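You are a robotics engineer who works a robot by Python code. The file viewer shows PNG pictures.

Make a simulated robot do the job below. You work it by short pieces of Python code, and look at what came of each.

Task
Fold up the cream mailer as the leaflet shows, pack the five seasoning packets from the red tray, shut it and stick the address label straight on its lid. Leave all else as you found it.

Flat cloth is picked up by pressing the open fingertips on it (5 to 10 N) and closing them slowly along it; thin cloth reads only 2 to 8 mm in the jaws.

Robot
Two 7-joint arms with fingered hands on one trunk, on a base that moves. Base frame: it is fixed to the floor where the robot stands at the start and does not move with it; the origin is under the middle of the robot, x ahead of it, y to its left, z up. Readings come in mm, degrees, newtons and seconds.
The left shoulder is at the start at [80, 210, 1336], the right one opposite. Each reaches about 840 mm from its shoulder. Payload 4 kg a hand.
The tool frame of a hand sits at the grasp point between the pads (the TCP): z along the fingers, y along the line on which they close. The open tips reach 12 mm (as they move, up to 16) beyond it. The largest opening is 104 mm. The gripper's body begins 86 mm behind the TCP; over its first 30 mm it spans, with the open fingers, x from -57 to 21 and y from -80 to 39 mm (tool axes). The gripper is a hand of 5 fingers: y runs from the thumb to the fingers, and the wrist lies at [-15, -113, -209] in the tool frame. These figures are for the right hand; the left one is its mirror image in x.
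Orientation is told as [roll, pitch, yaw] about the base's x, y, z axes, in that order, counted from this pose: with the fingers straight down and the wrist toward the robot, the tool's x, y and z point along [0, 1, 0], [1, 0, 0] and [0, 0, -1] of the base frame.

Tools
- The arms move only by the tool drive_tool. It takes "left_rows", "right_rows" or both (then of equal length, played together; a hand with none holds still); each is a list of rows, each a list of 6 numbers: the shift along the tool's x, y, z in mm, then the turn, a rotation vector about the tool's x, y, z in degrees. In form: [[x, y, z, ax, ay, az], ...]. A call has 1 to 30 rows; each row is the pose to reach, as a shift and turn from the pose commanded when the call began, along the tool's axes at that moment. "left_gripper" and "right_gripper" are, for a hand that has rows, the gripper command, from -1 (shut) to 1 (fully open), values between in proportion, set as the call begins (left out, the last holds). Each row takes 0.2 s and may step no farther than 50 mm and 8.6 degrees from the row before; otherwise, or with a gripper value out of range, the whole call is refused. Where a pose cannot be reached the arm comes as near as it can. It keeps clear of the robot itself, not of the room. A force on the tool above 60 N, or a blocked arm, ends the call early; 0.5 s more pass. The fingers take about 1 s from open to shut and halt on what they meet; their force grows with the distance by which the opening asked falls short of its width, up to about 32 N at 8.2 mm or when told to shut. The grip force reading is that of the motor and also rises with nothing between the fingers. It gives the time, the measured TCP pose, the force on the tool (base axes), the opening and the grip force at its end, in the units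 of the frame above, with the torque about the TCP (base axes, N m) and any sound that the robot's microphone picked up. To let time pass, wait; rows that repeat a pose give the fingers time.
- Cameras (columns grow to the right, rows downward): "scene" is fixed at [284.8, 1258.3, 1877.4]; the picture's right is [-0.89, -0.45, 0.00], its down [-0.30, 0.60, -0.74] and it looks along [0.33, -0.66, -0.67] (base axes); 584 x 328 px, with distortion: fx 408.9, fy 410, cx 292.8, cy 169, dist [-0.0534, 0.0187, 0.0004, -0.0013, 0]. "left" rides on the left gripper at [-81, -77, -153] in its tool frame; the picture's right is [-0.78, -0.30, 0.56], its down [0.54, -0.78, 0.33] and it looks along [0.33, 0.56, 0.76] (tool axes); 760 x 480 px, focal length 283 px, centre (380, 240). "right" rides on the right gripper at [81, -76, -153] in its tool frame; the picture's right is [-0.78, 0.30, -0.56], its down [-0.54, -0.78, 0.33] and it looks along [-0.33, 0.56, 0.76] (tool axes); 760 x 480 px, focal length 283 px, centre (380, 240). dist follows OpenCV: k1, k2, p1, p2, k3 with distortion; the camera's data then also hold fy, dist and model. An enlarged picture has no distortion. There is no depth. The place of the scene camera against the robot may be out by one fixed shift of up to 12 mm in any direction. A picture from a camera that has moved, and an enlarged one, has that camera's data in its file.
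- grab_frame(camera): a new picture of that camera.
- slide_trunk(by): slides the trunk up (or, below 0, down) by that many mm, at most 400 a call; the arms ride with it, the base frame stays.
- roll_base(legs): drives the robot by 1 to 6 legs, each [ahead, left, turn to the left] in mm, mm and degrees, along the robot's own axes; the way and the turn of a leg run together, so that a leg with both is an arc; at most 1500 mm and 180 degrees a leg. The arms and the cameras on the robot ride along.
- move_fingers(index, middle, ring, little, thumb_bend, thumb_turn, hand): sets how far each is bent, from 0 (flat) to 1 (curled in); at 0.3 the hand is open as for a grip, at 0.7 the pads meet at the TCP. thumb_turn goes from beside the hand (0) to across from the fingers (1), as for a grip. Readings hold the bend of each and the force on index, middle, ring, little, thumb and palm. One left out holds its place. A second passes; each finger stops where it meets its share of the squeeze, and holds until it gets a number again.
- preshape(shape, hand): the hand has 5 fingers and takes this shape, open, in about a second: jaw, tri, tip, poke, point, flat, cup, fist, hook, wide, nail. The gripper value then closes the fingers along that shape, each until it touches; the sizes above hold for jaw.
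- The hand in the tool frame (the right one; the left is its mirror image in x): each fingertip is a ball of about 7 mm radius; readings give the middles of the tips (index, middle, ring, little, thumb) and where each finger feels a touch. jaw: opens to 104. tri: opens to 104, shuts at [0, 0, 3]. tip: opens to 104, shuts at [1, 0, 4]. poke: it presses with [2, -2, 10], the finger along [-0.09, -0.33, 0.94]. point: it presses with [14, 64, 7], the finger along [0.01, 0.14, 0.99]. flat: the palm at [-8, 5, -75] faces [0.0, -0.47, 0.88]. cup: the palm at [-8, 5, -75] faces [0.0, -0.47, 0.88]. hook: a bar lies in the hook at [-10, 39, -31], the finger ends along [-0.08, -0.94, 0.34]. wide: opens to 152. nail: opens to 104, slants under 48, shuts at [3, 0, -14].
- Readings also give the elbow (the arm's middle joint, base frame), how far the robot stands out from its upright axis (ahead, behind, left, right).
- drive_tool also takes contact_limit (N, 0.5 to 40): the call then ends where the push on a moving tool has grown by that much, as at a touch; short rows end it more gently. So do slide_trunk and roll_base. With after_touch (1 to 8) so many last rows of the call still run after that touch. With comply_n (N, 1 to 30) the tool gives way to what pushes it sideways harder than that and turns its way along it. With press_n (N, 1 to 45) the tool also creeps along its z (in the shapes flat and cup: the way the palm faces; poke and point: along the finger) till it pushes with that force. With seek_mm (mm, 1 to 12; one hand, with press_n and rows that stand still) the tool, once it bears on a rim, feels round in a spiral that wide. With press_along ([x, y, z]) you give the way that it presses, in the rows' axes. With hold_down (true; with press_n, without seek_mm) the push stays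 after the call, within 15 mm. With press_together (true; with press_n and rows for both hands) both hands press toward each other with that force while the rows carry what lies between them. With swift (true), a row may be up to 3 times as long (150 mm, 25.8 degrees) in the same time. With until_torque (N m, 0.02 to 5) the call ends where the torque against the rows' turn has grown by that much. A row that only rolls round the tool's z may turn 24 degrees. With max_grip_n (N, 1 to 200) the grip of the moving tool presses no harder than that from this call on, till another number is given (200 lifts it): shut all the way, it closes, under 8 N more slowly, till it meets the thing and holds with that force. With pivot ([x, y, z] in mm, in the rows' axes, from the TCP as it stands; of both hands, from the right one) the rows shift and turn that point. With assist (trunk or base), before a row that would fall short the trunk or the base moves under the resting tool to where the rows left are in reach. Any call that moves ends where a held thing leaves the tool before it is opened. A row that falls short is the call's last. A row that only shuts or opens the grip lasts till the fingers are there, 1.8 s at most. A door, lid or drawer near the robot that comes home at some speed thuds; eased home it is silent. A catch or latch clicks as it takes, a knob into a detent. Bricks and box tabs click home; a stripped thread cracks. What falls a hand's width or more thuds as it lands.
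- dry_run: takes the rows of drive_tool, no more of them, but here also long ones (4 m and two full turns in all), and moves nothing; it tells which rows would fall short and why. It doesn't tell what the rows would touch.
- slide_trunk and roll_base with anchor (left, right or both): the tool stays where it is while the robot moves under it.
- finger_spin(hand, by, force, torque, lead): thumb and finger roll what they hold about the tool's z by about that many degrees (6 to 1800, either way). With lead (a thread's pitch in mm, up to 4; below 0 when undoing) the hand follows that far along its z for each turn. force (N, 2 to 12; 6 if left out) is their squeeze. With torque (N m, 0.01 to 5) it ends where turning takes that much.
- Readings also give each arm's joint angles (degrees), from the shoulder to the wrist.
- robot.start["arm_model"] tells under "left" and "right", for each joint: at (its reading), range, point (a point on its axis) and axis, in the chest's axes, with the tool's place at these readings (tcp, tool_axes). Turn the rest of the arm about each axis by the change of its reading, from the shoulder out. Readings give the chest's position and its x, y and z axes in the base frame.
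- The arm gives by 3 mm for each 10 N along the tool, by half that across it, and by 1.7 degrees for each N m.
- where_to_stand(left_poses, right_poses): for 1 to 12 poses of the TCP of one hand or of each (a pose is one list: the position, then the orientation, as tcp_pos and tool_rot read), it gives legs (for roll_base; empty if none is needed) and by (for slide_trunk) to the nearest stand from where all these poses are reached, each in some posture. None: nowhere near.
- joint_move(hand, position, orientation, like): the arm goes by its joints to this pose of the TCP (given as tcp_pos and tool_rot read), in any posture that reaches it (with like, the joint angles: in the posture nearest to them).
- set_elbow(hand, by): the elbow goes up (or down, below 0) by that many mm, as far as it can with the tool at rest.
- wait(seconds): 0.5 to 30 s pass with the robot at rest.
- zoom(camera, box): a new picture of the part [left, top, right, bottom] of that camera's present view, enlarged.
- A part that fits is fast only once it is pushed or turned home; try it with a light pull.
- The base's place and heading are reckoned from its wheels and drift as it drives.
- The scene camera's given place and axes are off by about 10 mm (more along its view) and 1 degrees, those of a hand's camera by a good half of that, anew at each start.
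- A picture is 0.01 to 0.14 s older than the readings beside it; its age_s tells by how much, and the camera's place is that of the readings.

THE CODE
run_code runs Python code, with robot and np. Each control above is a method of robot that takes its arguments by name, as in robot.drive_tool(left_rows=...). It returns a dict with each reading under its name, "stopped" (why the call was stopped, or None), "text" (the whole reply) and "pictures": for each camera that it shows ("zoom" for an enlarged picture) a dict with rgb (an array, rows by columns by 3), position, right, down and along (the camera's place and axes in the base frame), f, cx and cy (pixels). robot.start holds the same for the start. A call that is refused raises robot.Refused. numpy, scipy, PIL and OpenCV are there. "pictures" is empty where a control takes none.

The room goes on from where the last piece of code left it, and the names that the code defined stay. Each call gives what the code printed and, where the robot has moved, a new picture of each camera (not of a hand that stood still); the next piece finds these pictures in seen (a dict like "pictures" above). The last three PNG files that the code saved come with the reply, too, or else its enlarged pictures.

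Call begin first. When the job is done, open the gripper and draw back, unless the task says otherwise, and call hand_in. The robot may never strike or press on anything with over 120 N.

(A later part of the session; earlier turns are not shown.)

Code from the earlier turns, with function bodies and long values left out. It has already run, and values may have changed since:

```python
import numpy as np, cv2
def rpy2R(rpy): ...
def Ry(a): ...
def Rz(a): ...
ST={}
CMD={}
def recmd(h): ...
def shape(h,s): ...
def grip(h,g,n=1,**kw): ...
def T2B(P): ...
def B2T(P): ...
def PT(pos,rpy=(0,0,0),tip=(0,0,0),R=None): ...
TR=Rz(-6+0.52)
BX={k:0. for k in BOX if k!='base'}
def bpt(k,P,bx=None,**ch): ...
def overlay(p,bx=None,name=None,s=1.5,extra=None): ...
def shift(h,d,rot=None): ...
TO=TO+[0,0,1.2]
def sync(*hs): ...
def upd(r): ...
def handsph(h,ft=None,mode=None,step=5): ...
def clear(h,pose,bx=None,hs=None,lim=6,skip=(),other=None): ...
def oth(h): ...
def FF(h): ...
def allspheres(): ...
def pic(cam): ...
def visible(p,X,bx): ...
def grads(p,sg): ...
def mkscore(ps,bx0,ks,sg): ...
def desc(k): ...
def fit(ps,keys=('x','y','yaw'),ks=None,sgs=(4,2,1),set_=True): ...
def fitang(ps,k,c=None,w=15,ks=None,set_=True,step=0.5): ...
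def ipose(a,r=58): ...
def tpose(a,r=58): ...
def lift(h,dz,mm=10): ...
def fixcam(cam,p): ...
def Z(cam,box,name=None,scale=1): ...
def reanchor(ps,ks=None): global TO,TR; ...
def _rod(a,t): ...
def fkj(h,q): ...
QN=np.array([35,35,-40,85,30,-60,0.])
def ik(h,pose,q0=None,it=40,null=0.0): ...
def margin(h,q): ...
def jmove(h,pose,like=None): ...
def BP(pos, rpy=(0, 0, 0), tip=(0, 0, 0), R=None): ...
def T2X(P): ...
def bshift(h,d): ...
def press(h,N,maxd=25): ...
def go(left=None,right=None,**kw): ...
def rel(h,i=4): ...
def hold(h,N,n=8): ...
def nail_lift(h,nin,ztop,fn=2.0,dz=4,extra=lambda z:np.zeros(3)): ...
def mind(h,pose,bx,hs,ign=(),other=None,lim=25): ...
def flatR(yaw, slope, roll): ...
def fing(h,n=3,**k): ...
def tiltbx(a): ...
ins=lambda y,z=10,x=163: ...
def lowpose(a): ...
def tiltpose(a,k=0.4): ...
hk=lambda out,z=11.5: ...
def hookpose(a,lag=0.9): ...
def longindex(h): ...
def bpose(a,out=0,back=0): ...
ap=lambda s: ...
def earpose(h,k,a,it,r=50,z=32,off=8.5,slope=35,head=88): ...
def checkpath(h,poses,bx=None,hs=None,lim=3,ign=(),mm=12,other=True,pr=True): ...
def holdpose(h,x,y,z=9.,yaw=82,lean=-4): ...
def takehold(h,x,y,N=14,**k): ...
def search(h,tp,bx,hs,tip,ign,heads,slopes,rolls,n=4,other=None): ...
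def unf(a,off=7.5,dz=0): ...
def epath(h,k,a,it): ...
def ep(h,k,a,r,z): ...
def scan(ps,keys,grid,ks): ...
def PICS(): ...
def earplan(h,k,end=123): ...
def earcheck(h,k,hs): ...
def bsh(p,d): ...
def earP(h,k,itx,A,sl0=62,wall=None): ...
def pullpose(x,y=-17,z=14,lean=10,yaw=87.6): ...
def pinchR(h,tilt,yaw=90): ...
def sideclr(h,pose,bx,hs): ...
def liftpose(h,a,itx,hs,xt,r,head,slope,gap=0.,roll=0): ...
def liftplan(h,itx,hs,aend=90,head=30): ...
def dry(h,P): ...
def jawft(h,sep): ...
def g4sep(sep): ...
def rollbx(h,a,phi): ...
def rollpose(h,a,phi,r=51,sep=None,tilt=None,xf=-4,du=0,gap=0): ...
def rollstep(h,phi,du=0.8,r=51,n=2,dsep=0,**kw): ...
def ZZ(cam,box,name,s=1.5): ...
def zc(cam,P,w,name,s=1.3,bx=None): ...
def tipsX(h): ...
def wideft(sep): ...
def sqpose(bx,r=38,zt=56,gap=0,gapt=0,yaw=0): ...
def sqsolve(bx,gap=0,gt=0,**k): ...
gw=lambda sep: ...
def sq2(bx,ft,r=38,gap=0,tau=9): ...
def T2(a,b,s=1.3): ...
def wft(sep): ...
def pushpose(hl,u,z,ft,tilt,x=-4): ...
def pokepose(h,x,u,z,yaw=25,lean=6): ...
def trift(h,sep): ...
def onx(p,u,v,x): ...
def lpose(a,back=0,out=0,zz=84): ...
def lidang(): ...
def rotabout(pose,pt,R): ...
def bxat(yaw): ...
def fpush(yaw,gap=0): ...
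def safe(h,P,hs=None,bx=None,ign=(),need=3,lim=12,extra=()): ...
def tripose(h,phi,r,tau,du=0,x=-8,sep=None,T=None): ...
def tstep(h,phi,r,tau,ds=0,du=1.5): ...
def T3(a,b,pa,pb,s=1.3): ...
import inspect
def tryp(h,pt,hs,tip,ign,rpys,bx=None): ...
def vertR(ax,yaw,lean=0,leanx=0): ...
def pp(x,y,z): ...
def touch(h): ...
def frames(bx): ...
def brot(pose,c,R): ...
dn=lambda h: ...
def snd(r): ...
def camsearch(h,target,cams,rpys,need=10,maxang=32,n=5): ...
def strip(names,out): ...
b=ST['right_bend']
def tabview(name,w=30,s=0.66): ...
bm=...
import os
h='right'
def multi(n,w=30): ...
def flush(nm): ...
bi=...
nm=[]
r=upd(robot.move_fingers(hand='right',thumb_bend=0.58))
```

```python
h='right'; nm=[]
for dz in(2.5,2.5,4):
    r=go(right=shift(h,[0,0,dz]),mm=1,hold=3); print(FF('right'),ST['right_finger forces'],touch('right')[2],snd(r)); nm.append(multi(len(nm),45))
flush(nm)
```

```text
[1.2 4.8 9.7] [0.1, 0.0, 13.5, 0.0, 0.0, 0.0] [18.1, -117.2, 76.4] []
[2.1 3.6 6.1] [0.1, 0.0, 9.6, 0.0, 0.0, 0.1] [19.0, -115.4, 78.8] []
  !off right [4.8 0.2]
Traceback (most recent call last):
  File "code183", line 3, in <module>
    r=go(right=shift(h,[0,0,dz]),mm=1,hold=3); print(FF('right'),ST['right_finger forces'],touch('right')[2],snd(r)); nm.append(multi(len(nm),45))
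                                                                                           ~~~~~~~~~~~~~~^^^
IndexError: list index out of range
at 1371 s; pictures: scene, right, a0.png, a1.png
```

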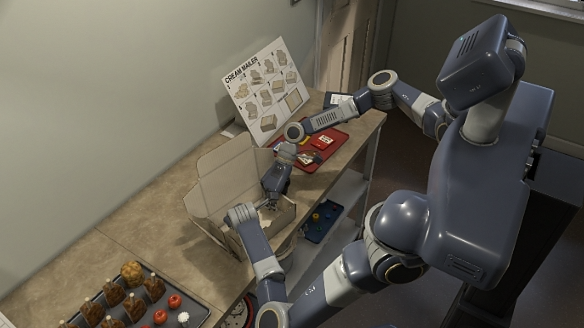

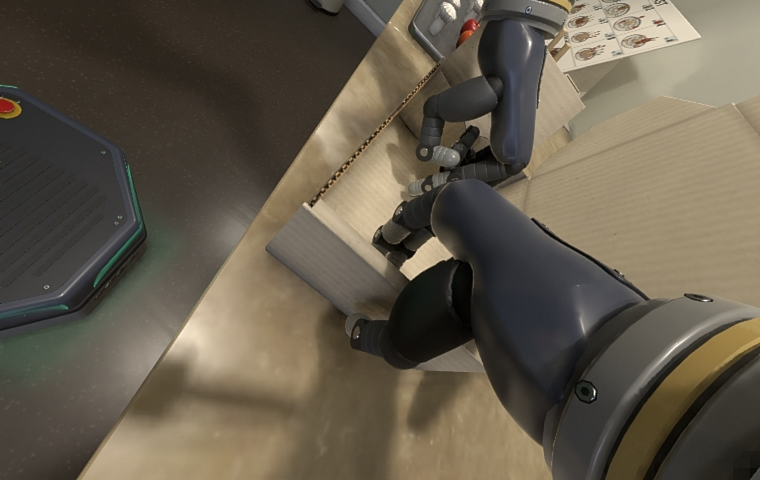

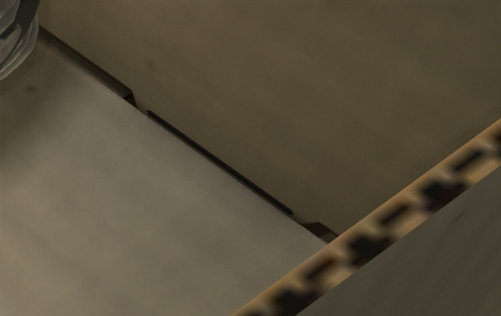

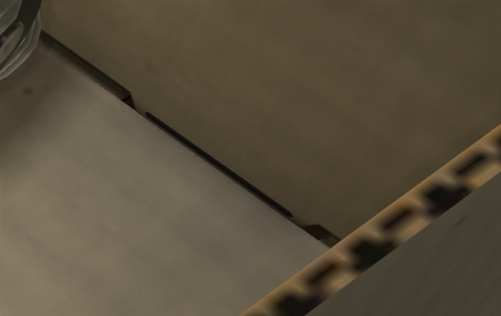

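```python
print(FF('right'),ST['right_finger forces'],ST.get('right_touch'))
nm=[multi(0,45)]
r=upd(robot.wait(seconds=3)); print(FF('right'),ST['right_finger forces'],snd(r)); nm.append(multi(1,45)); flush(nm)
zc('left',bpt('base',[-20,-108,35]),130,'z1.png',1.3)
```

```text
[0.2 0.1 0.2] [0.1, 0.0, 0.1, 0.1, 0.1, 0.0] None
[0.1 0.2 0.2] [0.0, 0.1, 0.0, 0.0, 0.0, 0.1] []
at 1374 s; pictures: scene, z0.png, z1.png
```

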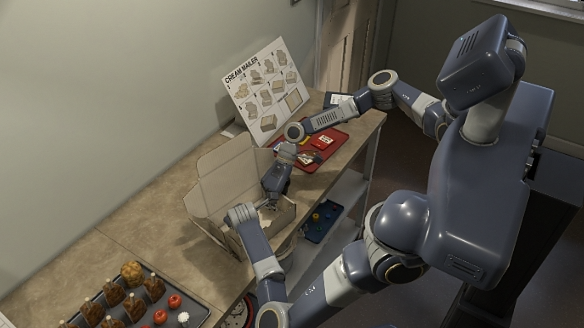

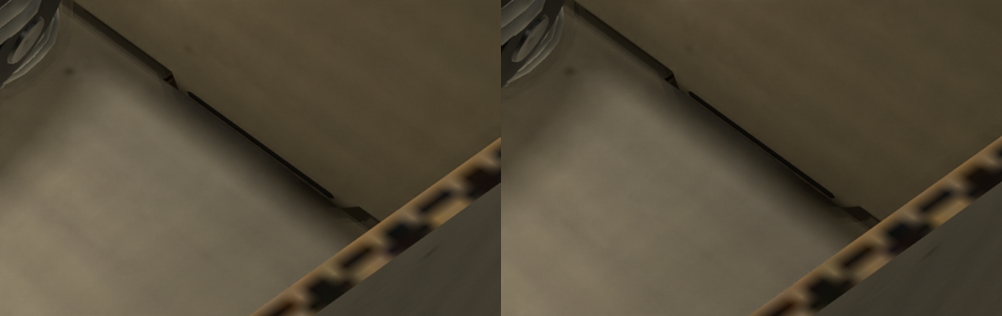

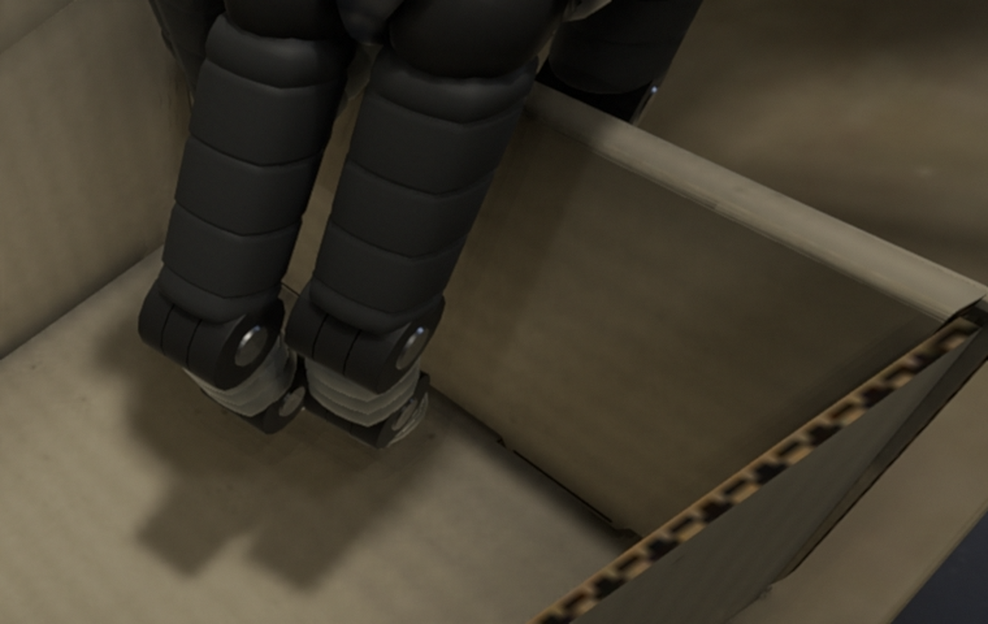

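```python
h='right'; sync('right')
ps=PICS(); BX['roll']=0.3; bx=fit(ps,('x','y','yaw','roll'),set_=False); BX.update({k:bx[k] for k in('x','y','yaw')},roll=0.)
P=[shift(h,[0,0,60]),shift(h,[-15,-15,100])]; safe(h,P,need=-3,ign=[('rg1','*'),('rg2','*')]); go(right=P,mm=8,hold=1)
print(FF('right'))
zc('left',bpt('base',[0,-108,35]),170,'z0.png',1.3); zc('left',bpt('base',[39,-108,1]),25,'z1.png',1.0); zc('left',bpt('base',[68,-112,68]),22,'z2.png',1.0)
```

```text
sync right [5.  0.2]
fit {'x': -30.3, 'y': 10.1, 'yaw': -11.5, 'roll': -0.0} score 0.39 n 846
safe right min 8.2 {('flange', 'DR'): (8.2, 0), ('th2', 'SR'): (9.9, 0), ('th2', 'TR'): (9.9, 3)} 
[ 0.5 -0.7  0.1]
at 1378 s; pictures: scene, right, z0.png, z1.png, z2.png
```

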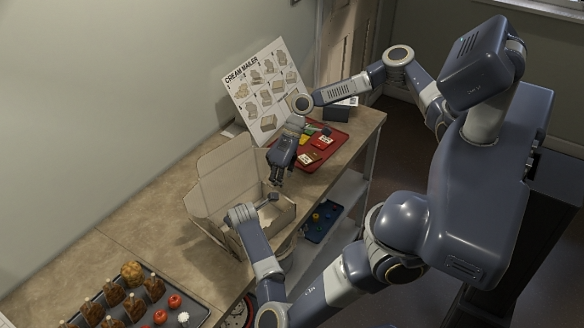

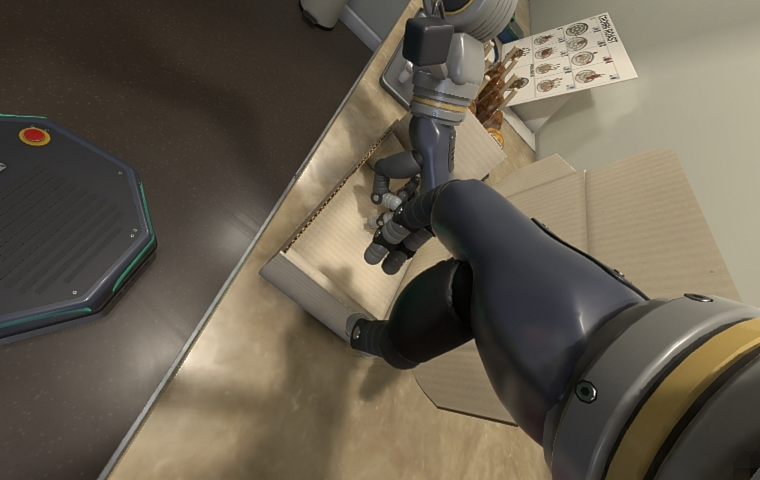

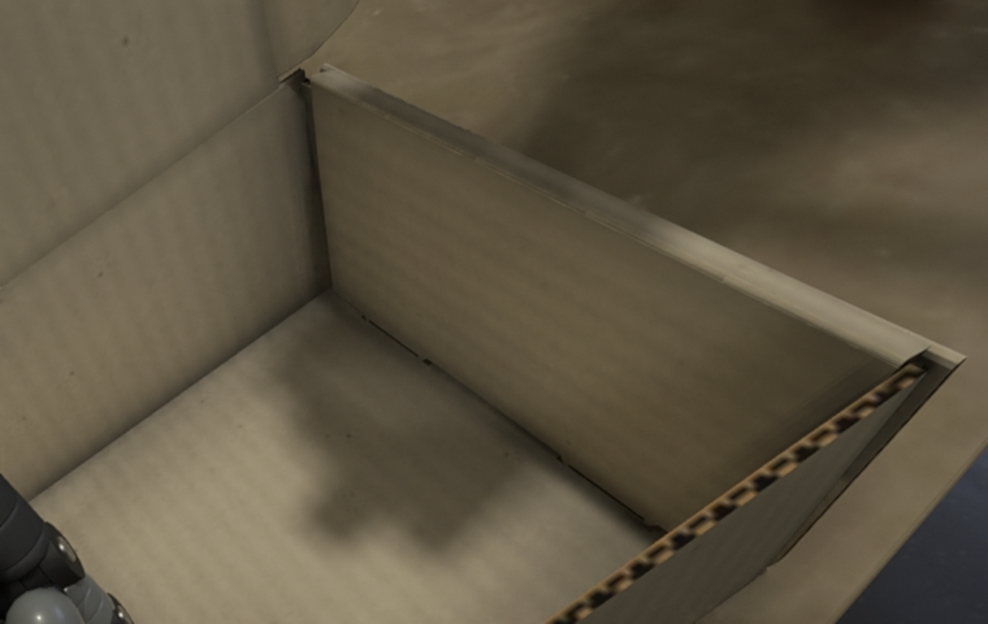

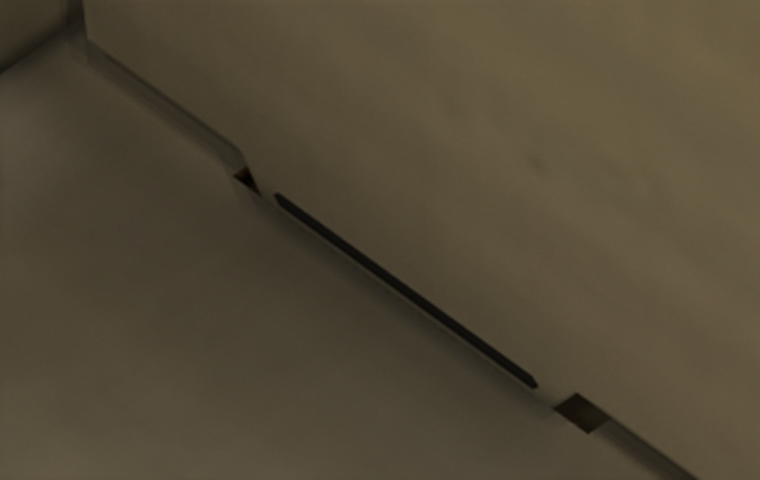

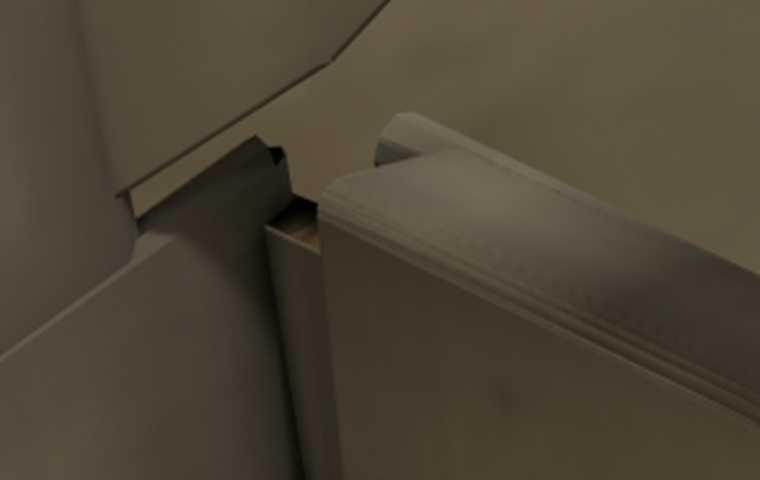

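```python
ps=PICS(); BX.update(TR=77,IR=103)
bx=fit(ps,('x','y','yaw','SL','F','B','lid'),set_=False); overlay(ps[1],bx,'z0.png',1.5); overlay(ps[0],bx,'z1.png',1.3)
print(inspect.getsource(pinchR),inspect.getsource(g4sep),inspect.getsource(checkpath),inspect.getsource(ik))
BX.update({k:bx[k] for k in('x','y','yaw')})
for a,phi,gap in((bx['SL'],0,16),(80,20,0),(90,60,0),(90,100,0),(90,150,0),(90,175,0)):
    p,sp,b_=rollpose('left',a,phi,r=55,gap=gap); q,e=ik('left',p,QN,null=1); print(a,phi,round(sp),round(e,1),round(margin('left',q)),np.round(q))
```

```text
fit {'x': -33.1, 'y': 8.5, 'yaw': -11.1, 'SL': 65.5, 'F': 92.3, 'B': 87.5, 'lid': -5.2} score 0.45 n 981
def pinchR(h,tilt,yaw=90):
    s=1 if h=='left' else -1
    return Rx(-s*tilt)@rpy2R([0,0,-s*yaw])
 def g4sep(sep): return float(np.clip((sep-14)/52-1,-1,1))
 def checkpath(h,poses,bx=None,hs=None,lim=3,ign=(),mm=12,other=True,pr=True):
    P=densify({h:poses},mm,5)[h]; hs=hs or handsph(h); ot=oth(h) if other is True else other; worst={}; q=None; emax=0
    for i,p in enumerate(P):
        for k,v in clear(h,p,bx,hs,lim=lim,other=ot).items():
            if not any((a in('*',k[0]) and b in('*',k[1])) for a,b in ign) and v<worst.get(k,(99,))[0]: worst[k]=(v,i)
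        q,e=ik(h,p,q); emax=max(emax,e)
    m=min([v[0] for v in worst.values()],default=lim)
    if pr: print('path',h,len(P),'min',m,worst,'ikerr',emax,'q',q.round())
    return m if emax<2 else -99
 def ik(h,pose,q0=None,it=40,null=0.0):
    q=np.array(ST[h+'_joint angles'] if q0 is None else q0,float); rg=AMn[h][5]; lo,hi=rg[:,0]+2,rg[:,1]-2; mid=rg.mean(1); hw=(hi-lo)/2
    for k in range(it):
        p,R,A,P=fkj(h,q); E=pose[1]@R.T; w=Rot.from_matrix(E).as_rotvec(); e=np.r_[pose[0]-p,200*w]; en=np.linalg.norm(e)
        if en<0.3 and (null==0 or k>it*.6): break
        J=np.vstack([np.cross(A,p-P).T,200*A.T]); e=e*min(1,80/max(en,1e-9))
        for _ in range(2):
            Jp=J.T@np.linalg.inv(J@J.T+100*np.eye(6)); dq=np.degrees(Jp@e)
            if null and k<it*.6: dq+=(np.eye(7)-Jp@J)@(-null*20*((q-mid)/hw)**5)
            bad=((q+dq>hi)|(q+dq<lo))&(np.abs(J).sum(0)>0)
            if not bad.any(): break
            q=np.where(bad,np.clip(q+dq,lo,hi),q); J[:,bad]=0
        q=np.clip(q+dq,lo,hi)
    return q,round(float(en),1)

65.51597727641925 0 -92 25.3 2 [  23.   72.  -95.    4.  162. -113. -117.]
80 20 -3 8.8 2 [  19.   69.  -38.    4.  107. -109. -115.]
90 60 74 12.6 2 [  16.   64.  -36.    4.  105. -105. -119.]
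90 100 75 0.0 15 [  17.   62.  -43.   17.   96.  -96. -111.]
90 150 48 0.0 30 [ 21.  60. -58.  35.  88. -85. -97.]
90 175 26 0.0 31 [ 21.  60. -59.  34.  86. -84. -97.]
at 1378 s; pictures: z0.png, z1.png
```

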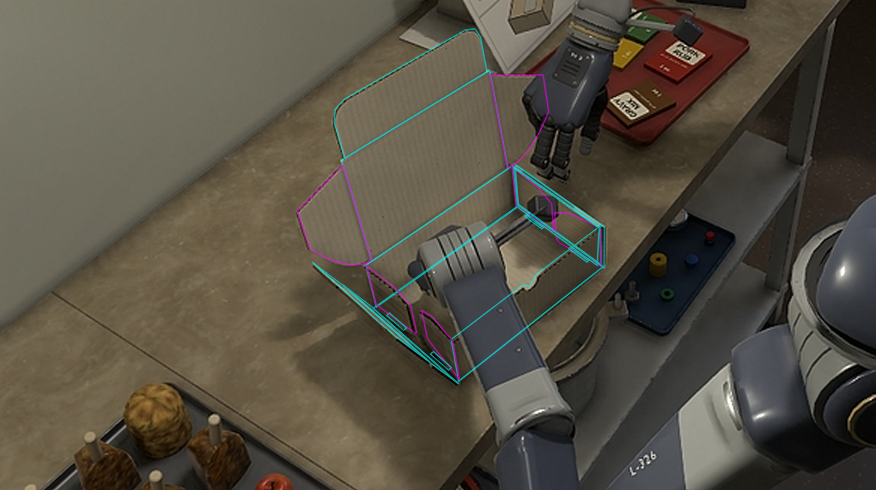

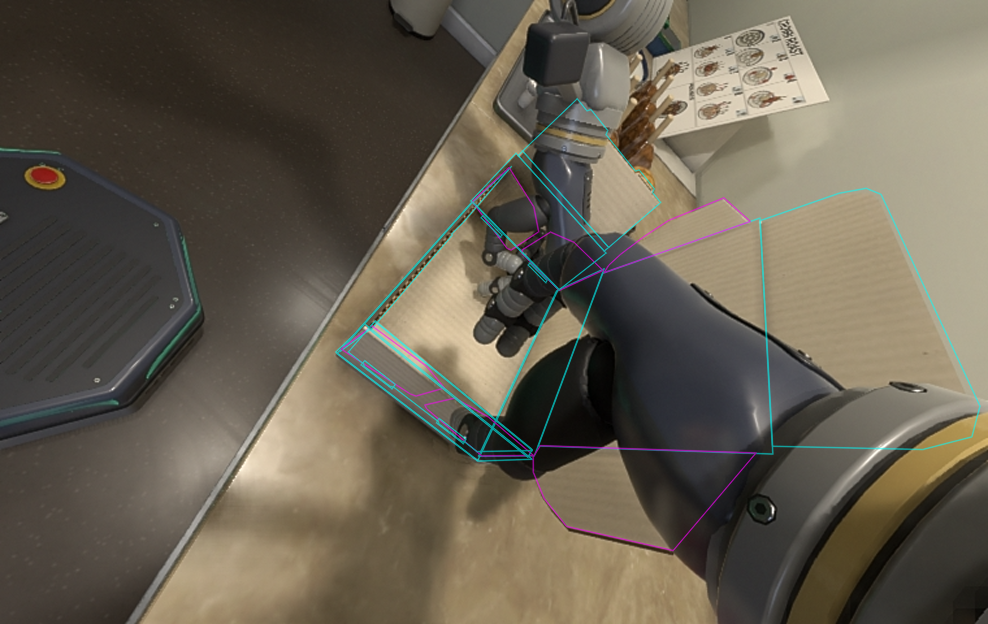

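```python
BX.update(SL=65.5,F=92,B=87.5,lid=-5.2)
h='left'; p1=shift(h,[0,0,90]); p2=PT([-190,130,230],(0,-20,-20))
safe(h,[p1,p2],need=5); go(left=[p1,p2],mm=20)
h='right'; shape(h,'tri'); grip(h,g4sep(50),3); print(ST['right_fingertips'])
def wallpose(h,x,z,tau=0,u=112.1):
    s=1 if h=='left' else -1; ft=trift(h,21); tip=((ft[0]+ft[1])/2+ft[4])/2
    return BP([x,s*u,z],R=pinchR(h,tau),tip=tip)
P=[wallpose(h,-8,110),wallpose(h,-8,48)]; safe(h,P,need=5); go(right=P,mm=12,hold=2)
r=grip(h,g4sep(30),3); r=grip(h,g4sep(19),4); print(FF(h),ST['right_finger forces'],touch(h),snd(r))
```

```text
safe left min 12 {} 
  !off left [7.  0.7]
[[8.4, 25.0, 3.4], [-8.4, 25.1, 4.2], [-25.7, -6.9, -55.2], [-36.0, -7.2, -61.7], [0.3, -26.2, 3.2]]
safe right min 7.4 {('rg1', 'TR'): (7.4, 9), ('rg1', 'IR'): (7.4, 9), ('rg2', 'TR'): (7.6, 9), ('rg2', 'IR'): (7.6, 9), ('rg2', 'SR'): (9.4, 9)} 
[0.  0.2 0.4] [5.9, 6.3, 0.1, 0.0, 11.9, 0.0] [[-14.4, -106.5, 48.5], [1.9, -106.9, 49.8], None, None, [-6.8, -116.3, 50.4]] []
at 1391 s; pictures: scene, right, left
```

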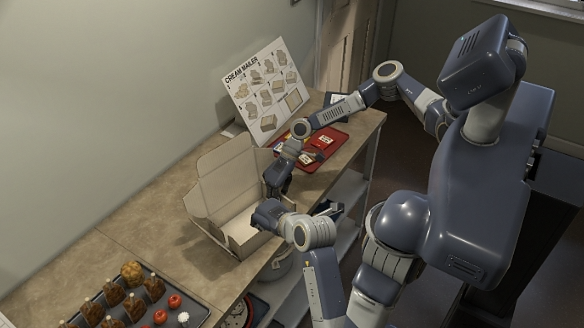

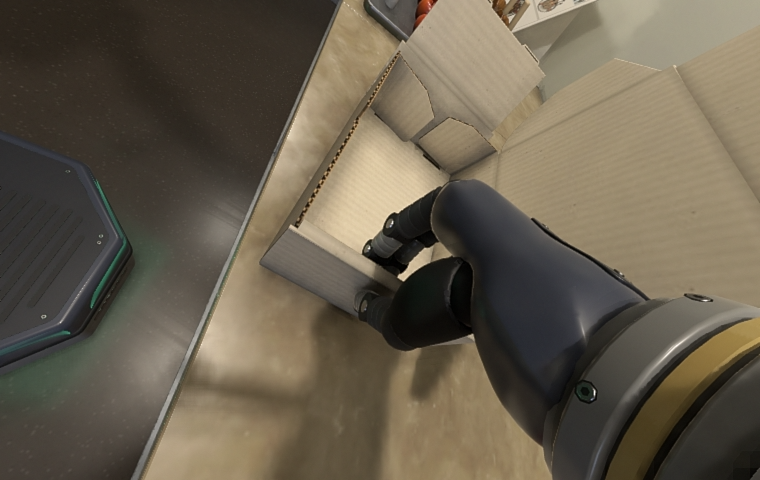

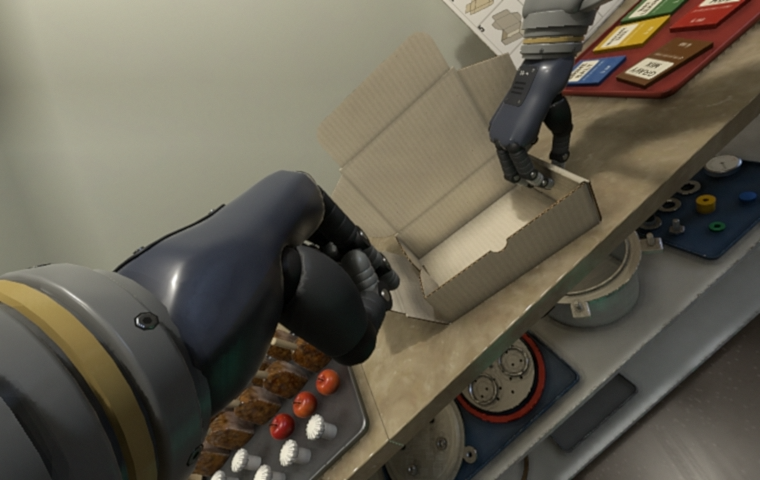

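```python
def carry(pose,new):
    Rw=TR@Rz(new['yaw']-BX['yaw'])@TR.T; c0=T2B(np.array([BX['x'],BX['y'],0.])); c1=T2B(np.array([new['x'],new['y'],0.]))
    return (c1+Rw@(pose[0]-c0),Rw@pose[1])
h='right'; new=dict(x=-52,y=2,yaw=3)
p=carry(CMD[h],new); print(dry(h,[p]))
r=go(right=p,mm=3,deg=1.5,hold=2); BX.update(new); print(FF(h),ST['right_finger forces'])
ps=PICS(); bx=fit(ps,('x','y','yaw'))
print(ST['chest position'],ST['robot x, y, heading'])
```

```text
every row is in reach
right fingertips at the last pose, as now bent (base frame): [[738.0, 470.0, 909.0], [754.0, 469.0, 910.0], [770.0, 453.0, 978.0], [782.0, 452.0, 983.0], [745.0, 450.0, 911.0]]
{'stopped': None, 'text': 'every row is in reach\nright fingertips at the last pose, as now bent (base frame): [[738.0, 470.0, 909.0], [754.0, 469.0, 910.0], [770.0, 453.0, 978.0], [782.0, 452.0, 983.0], [745.0, 450.0, 911.0]]', 'every row is in reach': '', 'right fingertips at the last pose, as now bent (base frame)': [[738.0, 470.0, 909.0], [754.0, 469.0, 910.0], [770.0, 453.0, 978.0], [782.0, 452.0, 983.0], [745.0, 450.0, 911.0]], 'pictures': {}}
[0.1 0.2 0.7] [7.2, 4.6, 0.0, 0.0, 11.5, 0.0]
fit {'x': -42.1, 'y': 2.3, 'yaw': -2.6} score 0.47 n 1220
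[218.9, 593.8, 1287.7] [216.4, 595.7, -5.8]
at 1394 s; pictures: scene, right, 1525_zoom.png
```

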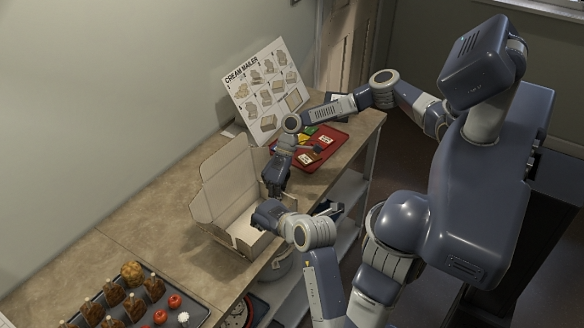

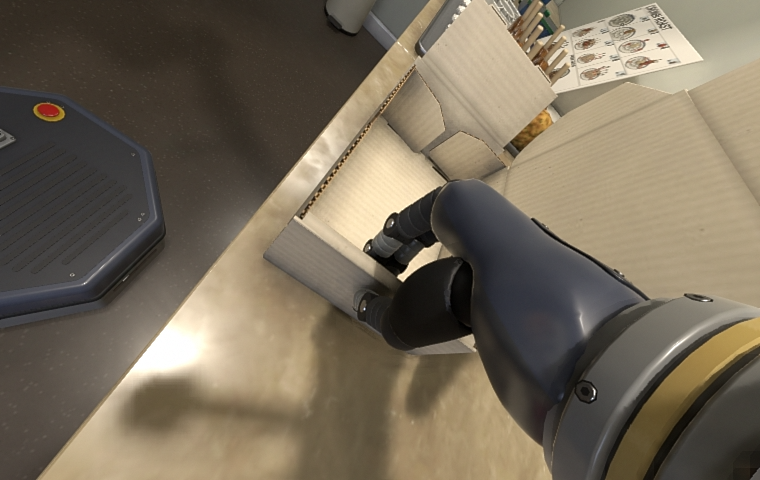

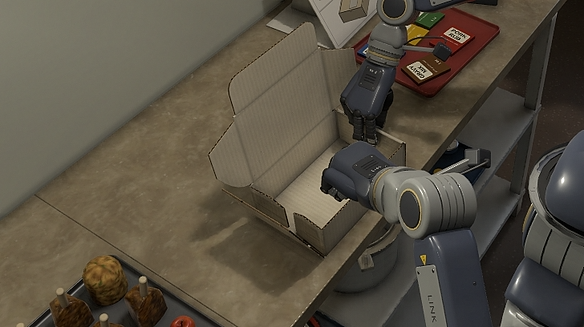

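```python
h='right'
p=brot(CMD[h],[-8,-112,0],Rz(5)); go(right=p,mm=3,deg=1,hold=3)
go(right=brot(CMD[h],[-8,-112,0],Rz(-4)),mm=3,deg=1,hold=1)
r=grip(h,g4sep(32),3); r=grip(h,g4sep(52),2); print(snd(r))
lift(h,85,mm=12)
ps=PICS(); bx=fit(ps,('x','y','yaw'))
def ikat(h,pose,d,q0=None):
    c=ST['chest position']; ST['chest position']=(np.array(c)+TR@np.array(d,float)).tolist()
    try: q,e=ik(h,pose,QN if q0 is None else q0,null=1); return q,e,margin(h,q)
    finally: ST['chest position']=c
seqL=[rollpose('left',a,phi,r=55,gap=gap)[0] for a,phi,gap in((65.5,0,16),(80,20,0),(90,60,0),(90,100,0),(90,150,0),(90,175,0))]
hp=BP([-12,-35,9],R=Ry(-4)@rpy2R([0,0,82]))
for d in([60,0,0],[120,0,0],[60,60,0],[120,60,0],[120,60,50],[150,60,0],[120,120,0]):
    print(d,[(round(e),round(m)) for q,e,m in[ikat('left',p,d) for p in seqL]],[(round(e),round(m)) for q,e,m in[ikat('right',hp,d)]])
print(ST['stands out'],B2T(np.array(ST['chest position'])))
```

```text
[]
fit {'x': -47.2, 'y': 1.9, 'yaw': 0.6} score 0.45 n 1287
[60, 0, 0] [(0, 19), (0, 22), (0, 24), (0, 32), (0, 37), (0, 37)] [(0, 48)]
[120, 0, 0] [(0, 18), (0, 21), (0, 23), (0, 29), (0, 34), (0, 33)] [(0, 43)]
[60, 60, 0] [(0, 25), (0, 28), (0, 30), (0, 37), (0, 40), (0, 40)] [(0, 44)]
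[120, 60, 0] [(0, 23), (0, 26), (0, 28), (0, 34), (0, 37), (0, 36)] [(0, 37)]
[120, 60, 50] [(0, 23), (0, 25), (0, 28), (0, 35), (0, 39), (0, 38)] [(0, 41)]
[150, 60, 0] [(0, 21), (0, 22), (0, 23), (0, 29), (0, 34), (0, 33)] [(0, 31)]
[120, 120, 0] [(0, 29), (0, 32), (0, 35), (0, 41), (0, 41), (0, 40)] [(0, 32)]
[612.0, 270.0, 484.0, 443.0] [-588.6  -23.5  425.9]
at 1401 s; pictures: scene, right, 1534_zoom.png
```

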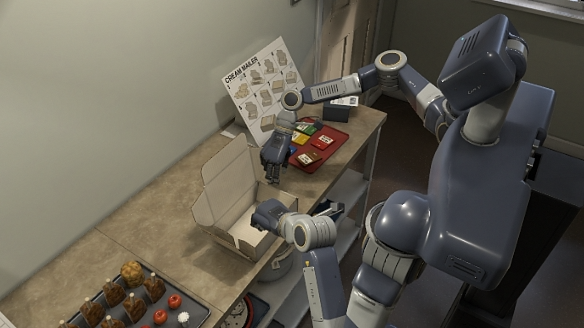

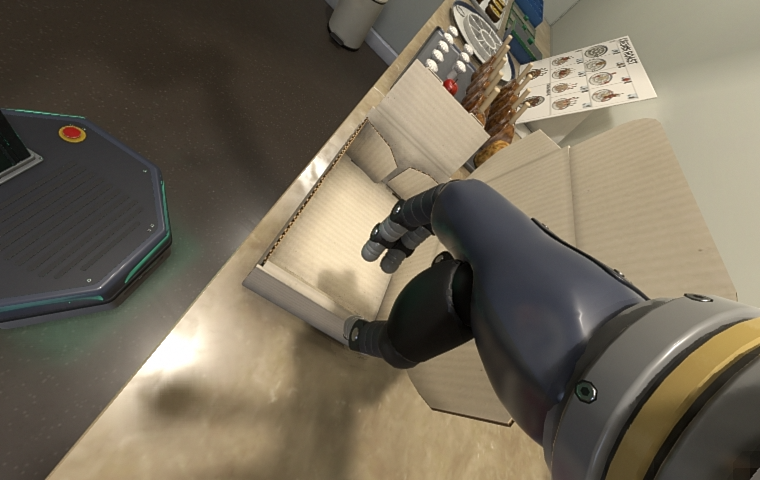

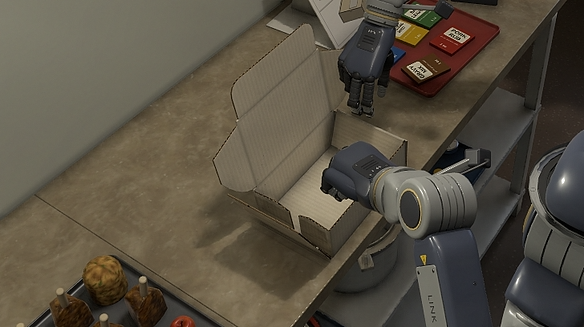

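```python
r=upd(robot.roll_base(legs=[[70,70,0]],anchor='both')); print(r['stopped'],ST['robot x, y, heading'],[l for l in r['text'].split('\n') if not l.startswith(('left','right','time','chest','stands','trunk'))])
upd(robot.wait(seconds=.5)); recmd('left'); recmd('right')
ps=PICS(); reanchor(ps); print(BX,TO)
overlay(ps[0],BX,'z0.png',1.3); overlay(ps[2],BX,'z1.png',1.3)
```

```text
None [235.5, 609.4, -5.8] ['robot x, y, heading: [235.5, 609.4, -5.8]', 'cut short: leg 1']
fit {'x': -45.9, 'y': 0.6, 'yaw': 0.4} score 0.43 n 1269
TO [810.1 563.3 861.7] yaw -5.279286976080071
{'F': 92, 'B': 87.5, 'lid': -5.2, 'tuck': 0.10126416060812772, 'eFL': 99.63599954223088, 'eBL': 93.23446866483769, 'SL': 65.5, 'TL': 0.0, 'IL': 0.0, 'DL': -1.9331419565457209, 'eFR': 95.62794188877254, 'eBR': 91.7753347626051, 'SR': 90, 'TR': 77, 'IR': 103, 'DR': 22.107888871179576, 'x': -47.17020549114849, 'y': 1.9040299611760045, 'yaw': 0.5742755241614858, 'z': 0, 'tilt': 0, 'roll': 0.0} [810.1 563.3 861.7]
at 1404 s; pictures: scene, z0.png, z1.png
```

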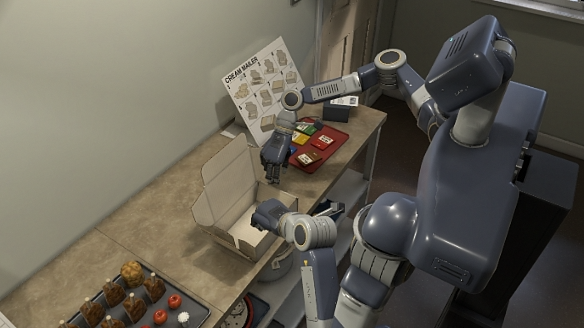

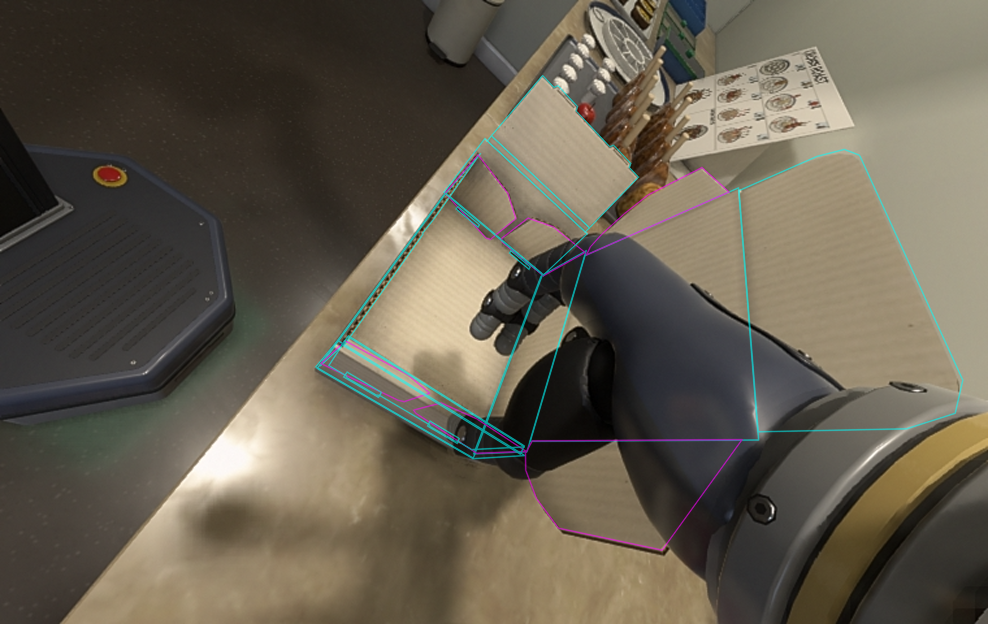

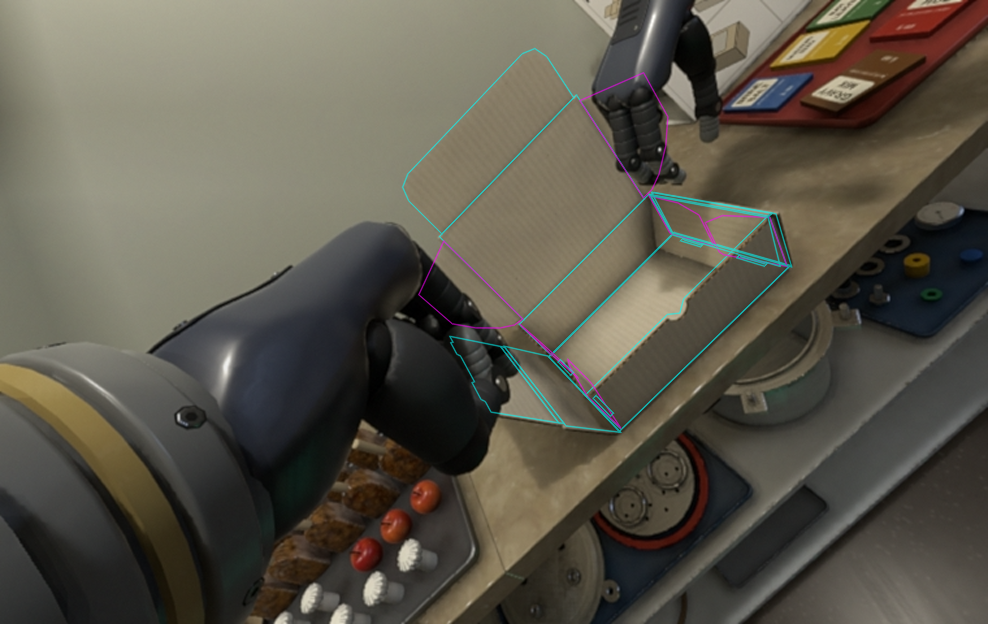

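```python
print(ST['left_joint angles'],ST['right_joint angles'])
h='left'
pw=PT([-160,230,260],R=pinchR('left',20,yaw=75)); q,e=ik(h,pw,QN,null=1); print(q.round(),e,margin(h,q))
print(checkpath(h,[pw],lim=30))
P=[pw]; safe(h,P,need=15); go(left=P,mm=25,deg=6,hold=1); print(ST['left_joint angles'],ST['left_elbow'])
shape(h,'jaw'); grip(h,1,2)
```

```text
[83.9, 39.3, -94.7, 144.0, 26.1, -75.5, 24.9] [32.9, 90.6, -107.8, 68.8, 135.0, -59.1, -75.9]
[ 74.  63. -62.  93. 114. -91. -53.] 0.0 23.98487028490422
path left 12 min 30 {} ikerr 0 q [ 75.  66. -66.  93. 117. -88. -55.]
30
safe left min 12 {} 
Traceback (most recent call last):
  File "code191", line 5, in <module>
    P=[pw]; safe(h,P,need=15); go(left=P,mm=25,deg=6,hold=1); print(ST['left_joint angles'],ST['left_elbow'])
            ~~~~^^^^^^^^^^^^^
  File "code152", line 11, in safe
    if m<need or not ok: raise RuntimeError('path not safe')
                         ^^^^^^^^^^^^^^^^^^^^^^^^^^^^^^^^^^^
RuntimeError: path not safe
at 1404 s; pictures: scene
```

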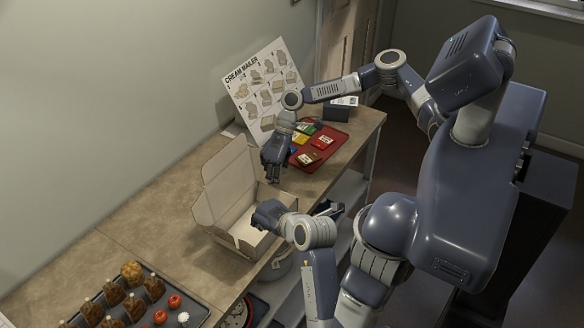

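```python
h='left'
P=[pw]; safe(h,P,need=15,lim=20); go(left=P,mm=25,deg=6,hold=1); print(ST['left_joint angles'],ST['left_elbow'])
shape(h,'jaw'); grip(h,1,2)
r=upd(robot.roll_base(legs=[[50,55,0]],anchor='both')); print(r['stopped'],[l for l in r['text'].split('\n') if not l.startswith(('left','right','time','chest','stands','trunk'))])
upd(robot.wait(seconds=.5)); recmd('left'); recmd('right')
ps=PICS(); reanchor(ps)
print(ST['left_joint angles'],ST['right_joint angles'])
bx=fit(ps,('SL','eFL','eBL','F','B','lid','DL','DR'),set_=False)
```

```text
safe left min 20 {} 
[75.7, 64.4, -65.4, 94.0, 116.4, -89.1, -54.4] [410.3, 1063.5, 1150.4]
None ['robot x, y, heading: [290.5, 653.7, -5.8]']
fit {'x': -47.0, 'y': 2.8, 'yaw': 0.6} score 0.40 n 1160
TO [810.3 564.1 861.7] yaw -5.303338245984334
[81.1, 60.4, -69.6, 110.6, 113.5, -83.4, -45.1] [46.6, 91.4, -108.7, 81.8, 132.8, -57.9, -77.7]
fit {'SL': 59.1, 'eFL': 98.7, 'eBL': 92.0, 'F': 92.0, 'B': 88.3, 'lid': -6.3, 'DL': -2.6, 'DR': 19.9} score 0.39 n 1235
at 1412 s; pictures: scene, left, 1552_zoom.png
```

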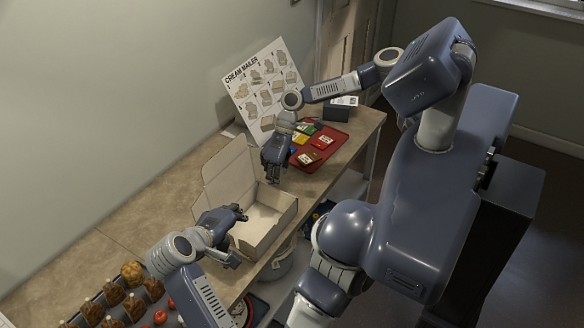

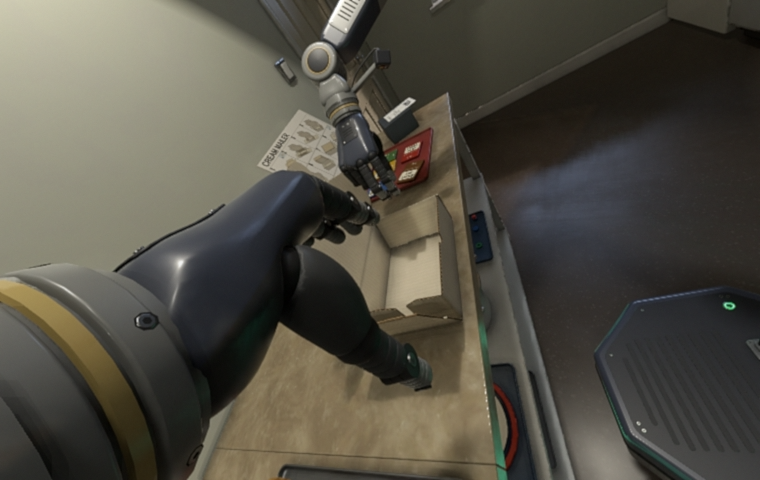

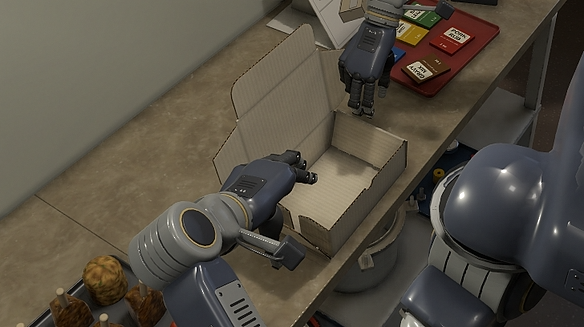

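```python
BX.update({k:bx[k] for k in('eFL','eBL','F','B','lid','DL','DR')}); BX['SL']=65
h='right'
p0=shift(h,[-25,40,40]); safe(h,[p0],need=8); go(right=p0,mm=15)
shape(h,'wide'); grip(h,0.0,3); print(ST['right_fingertips'])
P=[holdpose(h,-14,-36,130),holdpose(h,-14,-36,60),holdpose(h,-14,-36,14)]
safe(h,P,need=4,ign=[('*','base')],lim=20)
hp=holdpose(h,-14,-36,9); hsR=handsph(h)
for a,phi,gap in((65.5,0,16),(80,20,0),(90,60,0),(90,80,0),(90,100,0),(90,120,0),(90,150,0),(90,175,0)):
    p,sp,b_=rollpose('left',a,phi,r=55,gap=gap); sp=71.5 if phi<=100 else sp
    c=clear('left',p,b_,handsph('left',jawft('left',sp)),lim=10,other=(hp,hsR)); c2=clear('right',hp,b_,hsR,lim=10)
    print(a,phi,round(sp),dict(sorted(c.items(),key=lambda kv:kv[1])[:6]),{k:v for k,v in c2.items() if k[1]!='base'})
```

```text
safe right min 12 {} 
[[6.5, 44.8, 4.3], [-10.9, 45.6, 4.1], [-28.0, 45.1, -0.6], [-42.6, 46.8, -14.0], [-0.1, -45.7, 3.3]]
safe right min 6.7 {('ix2', 'table'): (6.7, 18), ('th2', 'table'): (7.3, 18), ('md2', 'table'): (8.1, 18), ('th2', 'eFR'): (12.9, 16), ('th1', 'eFR'): (12.9, 16)} 
65.5 0 72 {('th2', 'IL'): 5.9} {('md2', 'table'): 3.1, ('th2', 'table'): 2.3, ('rg2', 'table'): 9.0, ('ix2', 'table'): 1.7}
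80 20 72 {} {('md2', 'table'): 3.1, ('th2', 'table'): 2.3, ('rg2', 'table'): 9.0, ('ix2', 'table'): 1.7}
90 60 72 {('md2', 'IL'): -0.9, ('ix2', 'IL'): -0.9, ('th2', 'SL'): -0.3, ('rg2', 'IL'): 3.2, ('th2', 'TL'): 3.7} {('md2', 'table'): 3.1, ('th2', 'table'): 2.3, ('rg2', 'table'): 9.0, ('ix2', 'table'): 1.7}
90 80 72 {('th2', 'SL'): -2.1, ('md2', 'IL'): -1.9, ('ix2', 'IL'): -1.8, ('rg2', 'IL'): 2.3, ('th2', 'eBL'): 9.0} {('md2', 'table'): 3.1, ('th2', 'table'): 2.3, ('rg2', 'table'): 9.0, ('ix2', 'table'): 1.7}
90 100 72 {('md2', 'IL'): -1.7, ('ix2', 'IL'): -1.5, ('th2', 'SL'): -1.2, ('rg2', 'IL'): 2.4, ('th2', 'eBL'): 9.5} {('md2', 'table'): 3.1, ('th2', 'table'): 2.3, ('rg2', 'table'): 9.0, ('ix2', 'table'): 1.7}
90 120 67 {('md2', 'IL'): -0.7, ('ix2', 'IL'): -0.5, ('th2', 'SL'): 0.3, ('rg2', 'IL'): 3.2} {('md2', 'table'): 3.1, ('th2', 'table'): 2.3, ('rg2', 'table'): 9.0, ('ix2', 'table'): 1.7}
90 150 48 {('md2', 'IL'): -0.8, ('ix2', 'IL'): -0.4, ('th2', 'SL'): 0.0, ('rg2', 'IL'): 2.4, ('lt2', 'IL'): 9.4} {('md2', 'table'): 3.1, ('th2', 'table'): 2.3, ('rg2', 'table'): 9.0, ('ix2', 'table'): 1.7}
90 175 26 {('ix2', 'eFL'): -1.7, ('md2', 'IL'): -0.8, ('ix2', 'IL'): -0.4, ('th2', 'SL'): -0.0, ('rg2', 'IL'): 1.1, ('md2', 'eFL'): 2.5} {('md2', 'table'): 3.1, ('th2', 'table'): 2.3, ('rg2', 'table'): 9.0, ('ix2', 'table'): 1.7}
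at 1420 s; pictures: scene, right
```

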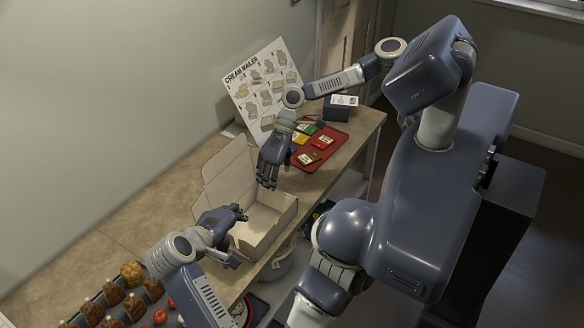

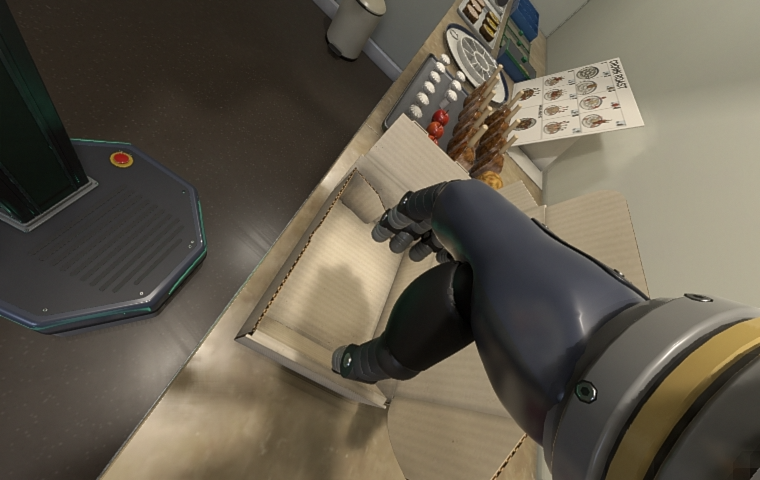

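```python
h='right'; go(right=P[:1],mm=15); takehold(h,-14,-36,18); print(tipsX(h).round(1))
h='left'; grip(h,g4sep(71.5),3); print(ST['left_fingertips']); hsL=handsph(h)
steps=[(65,0,16),(65,0,3),(78,11,0),(90,25,0),(90,45,0),(90,60,0),(90,80,0),(90,100,0)]
for a,phi,gap in steps:
    p,sp,b_=rollpose(h,a,phi,r=55,gap=gap,sep=71.5); c=clear(h,p,b_,hsL,lim=12,other=oth(h)); q,e=ik(h,p,QN,null=1)
    print(a,phi,dict(sorted(c.items(),key=lambda kv:kv[1])[:5]),e,round(margin(h,q)))
p=rollpose(h,65,0,r=55,gap=16,sep=71.5)[0]
P=[bsh(p,[-90,45,45]),bsh(p,[0,40,30]),p]; safe(h,P,need=4,lim=20); go(left=P,mm=18,hold=2); f0=FF(h); print(f0,FF('right'))
ps=PICS(); bx=fit(ps,('x','y','yaw','SL'),set_=False); overlay(ps[2],bx,'z0.png',1.3)
```

```text
!off right [6.5 0.3]
hold right [-2.2 -2.4 18.5] [7.1, 0.1, 0.1, 0.0, 10.2, 0.0]
[[-11.1   8.9   9.6]
 [  5.4   8.1  10.3]
 [ 22.1   6.3  15.8]
 [ 35.9   6.   30.2]
 [-16.7 -79.4   9.8]]
[[-6.6, 35.9, 4.8], [11.7, 35.6, 4.2], [27.6, 36.7, 1.3], [42.8, 37.8, -12.2], [0.4, -35.9, 2.8]]
65 0 {('md2', 'IL'): 7.3, ('md1', 'IL'): 7.3} 0.0 19
65 0 {('md2', 'IL'): -4.7, ('md1', 'IL'): -4.7, ('rg2', 'IL'): -0.2, ('rg1', 'IL'): 0.8, ('ix2', 'IL'): 1.9} 0.0 20
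78 11 {('ix2', 'IL'): -1.3, ('md2', 'IL'): -1.0, ('md1', 'IL'): -0.0, ('rg2', 'IL'): 0.4, ('rg1', 'IL'): 5.8} 0.0 24
90 25 {('ix2', 'IL'): -1.3, ('md2', 'IL'): -0.7, ('rg2', 'IL'): 1.6, ('md1', 'IL'): 7.3} 0.0 29
90 45 {('ix2', 'IL'): -1.3, ('md2', 'IL'): -0.7, ('rg2', 'IL'): 2.2, ('th2', 'SL'): 10.1, ('th2', 'TL'): 10.1} 0.0 30
90 60 {('th2', 'SL'): -1.2, ('ix2', 'IL'): -1.2, ('md2', 'IL'): -0.6, ('th2', 'TL'): 2.4, ('rg2', 'IL'): 2.4} 0.0 32
90 80 {('th2', 'SL'): -4.6, ('ix2', 'IL'): -1.1, ('md2', 'IL'): -0.6, ('rg2', 'IL'): 2.5, ('th2', 'eBL'): 7.1} 0.0 36
90 100 {('th2', 'SL'): -2.6, ('ix2', 'IL'): -0.9, ('md2', 'IL'): -0.6, ('rg2', 'IL'): 2.4, ('th2', 'eBL'): 8.2} 0.0 39
safe left min 7.3 {('md2', 'IL'): (7.3, 28), ('md1', 'IL'): (7.3, 28), ('rg2', 'IL'): (12.4, 28), ('rg1', 'IL'): (12.4, 28), ('ix2', 'IL'): (14.9, 28)} 
[0.1 0.1 0.1] [-1.4  1.3 17.4]
fit {'x': -47.7, 'y': 1.4, 'yaw': 0.8, 'SL': 65.2} score 0.48 n 1078
at 1437 s; pictures: scene, right, left, z0.png
```

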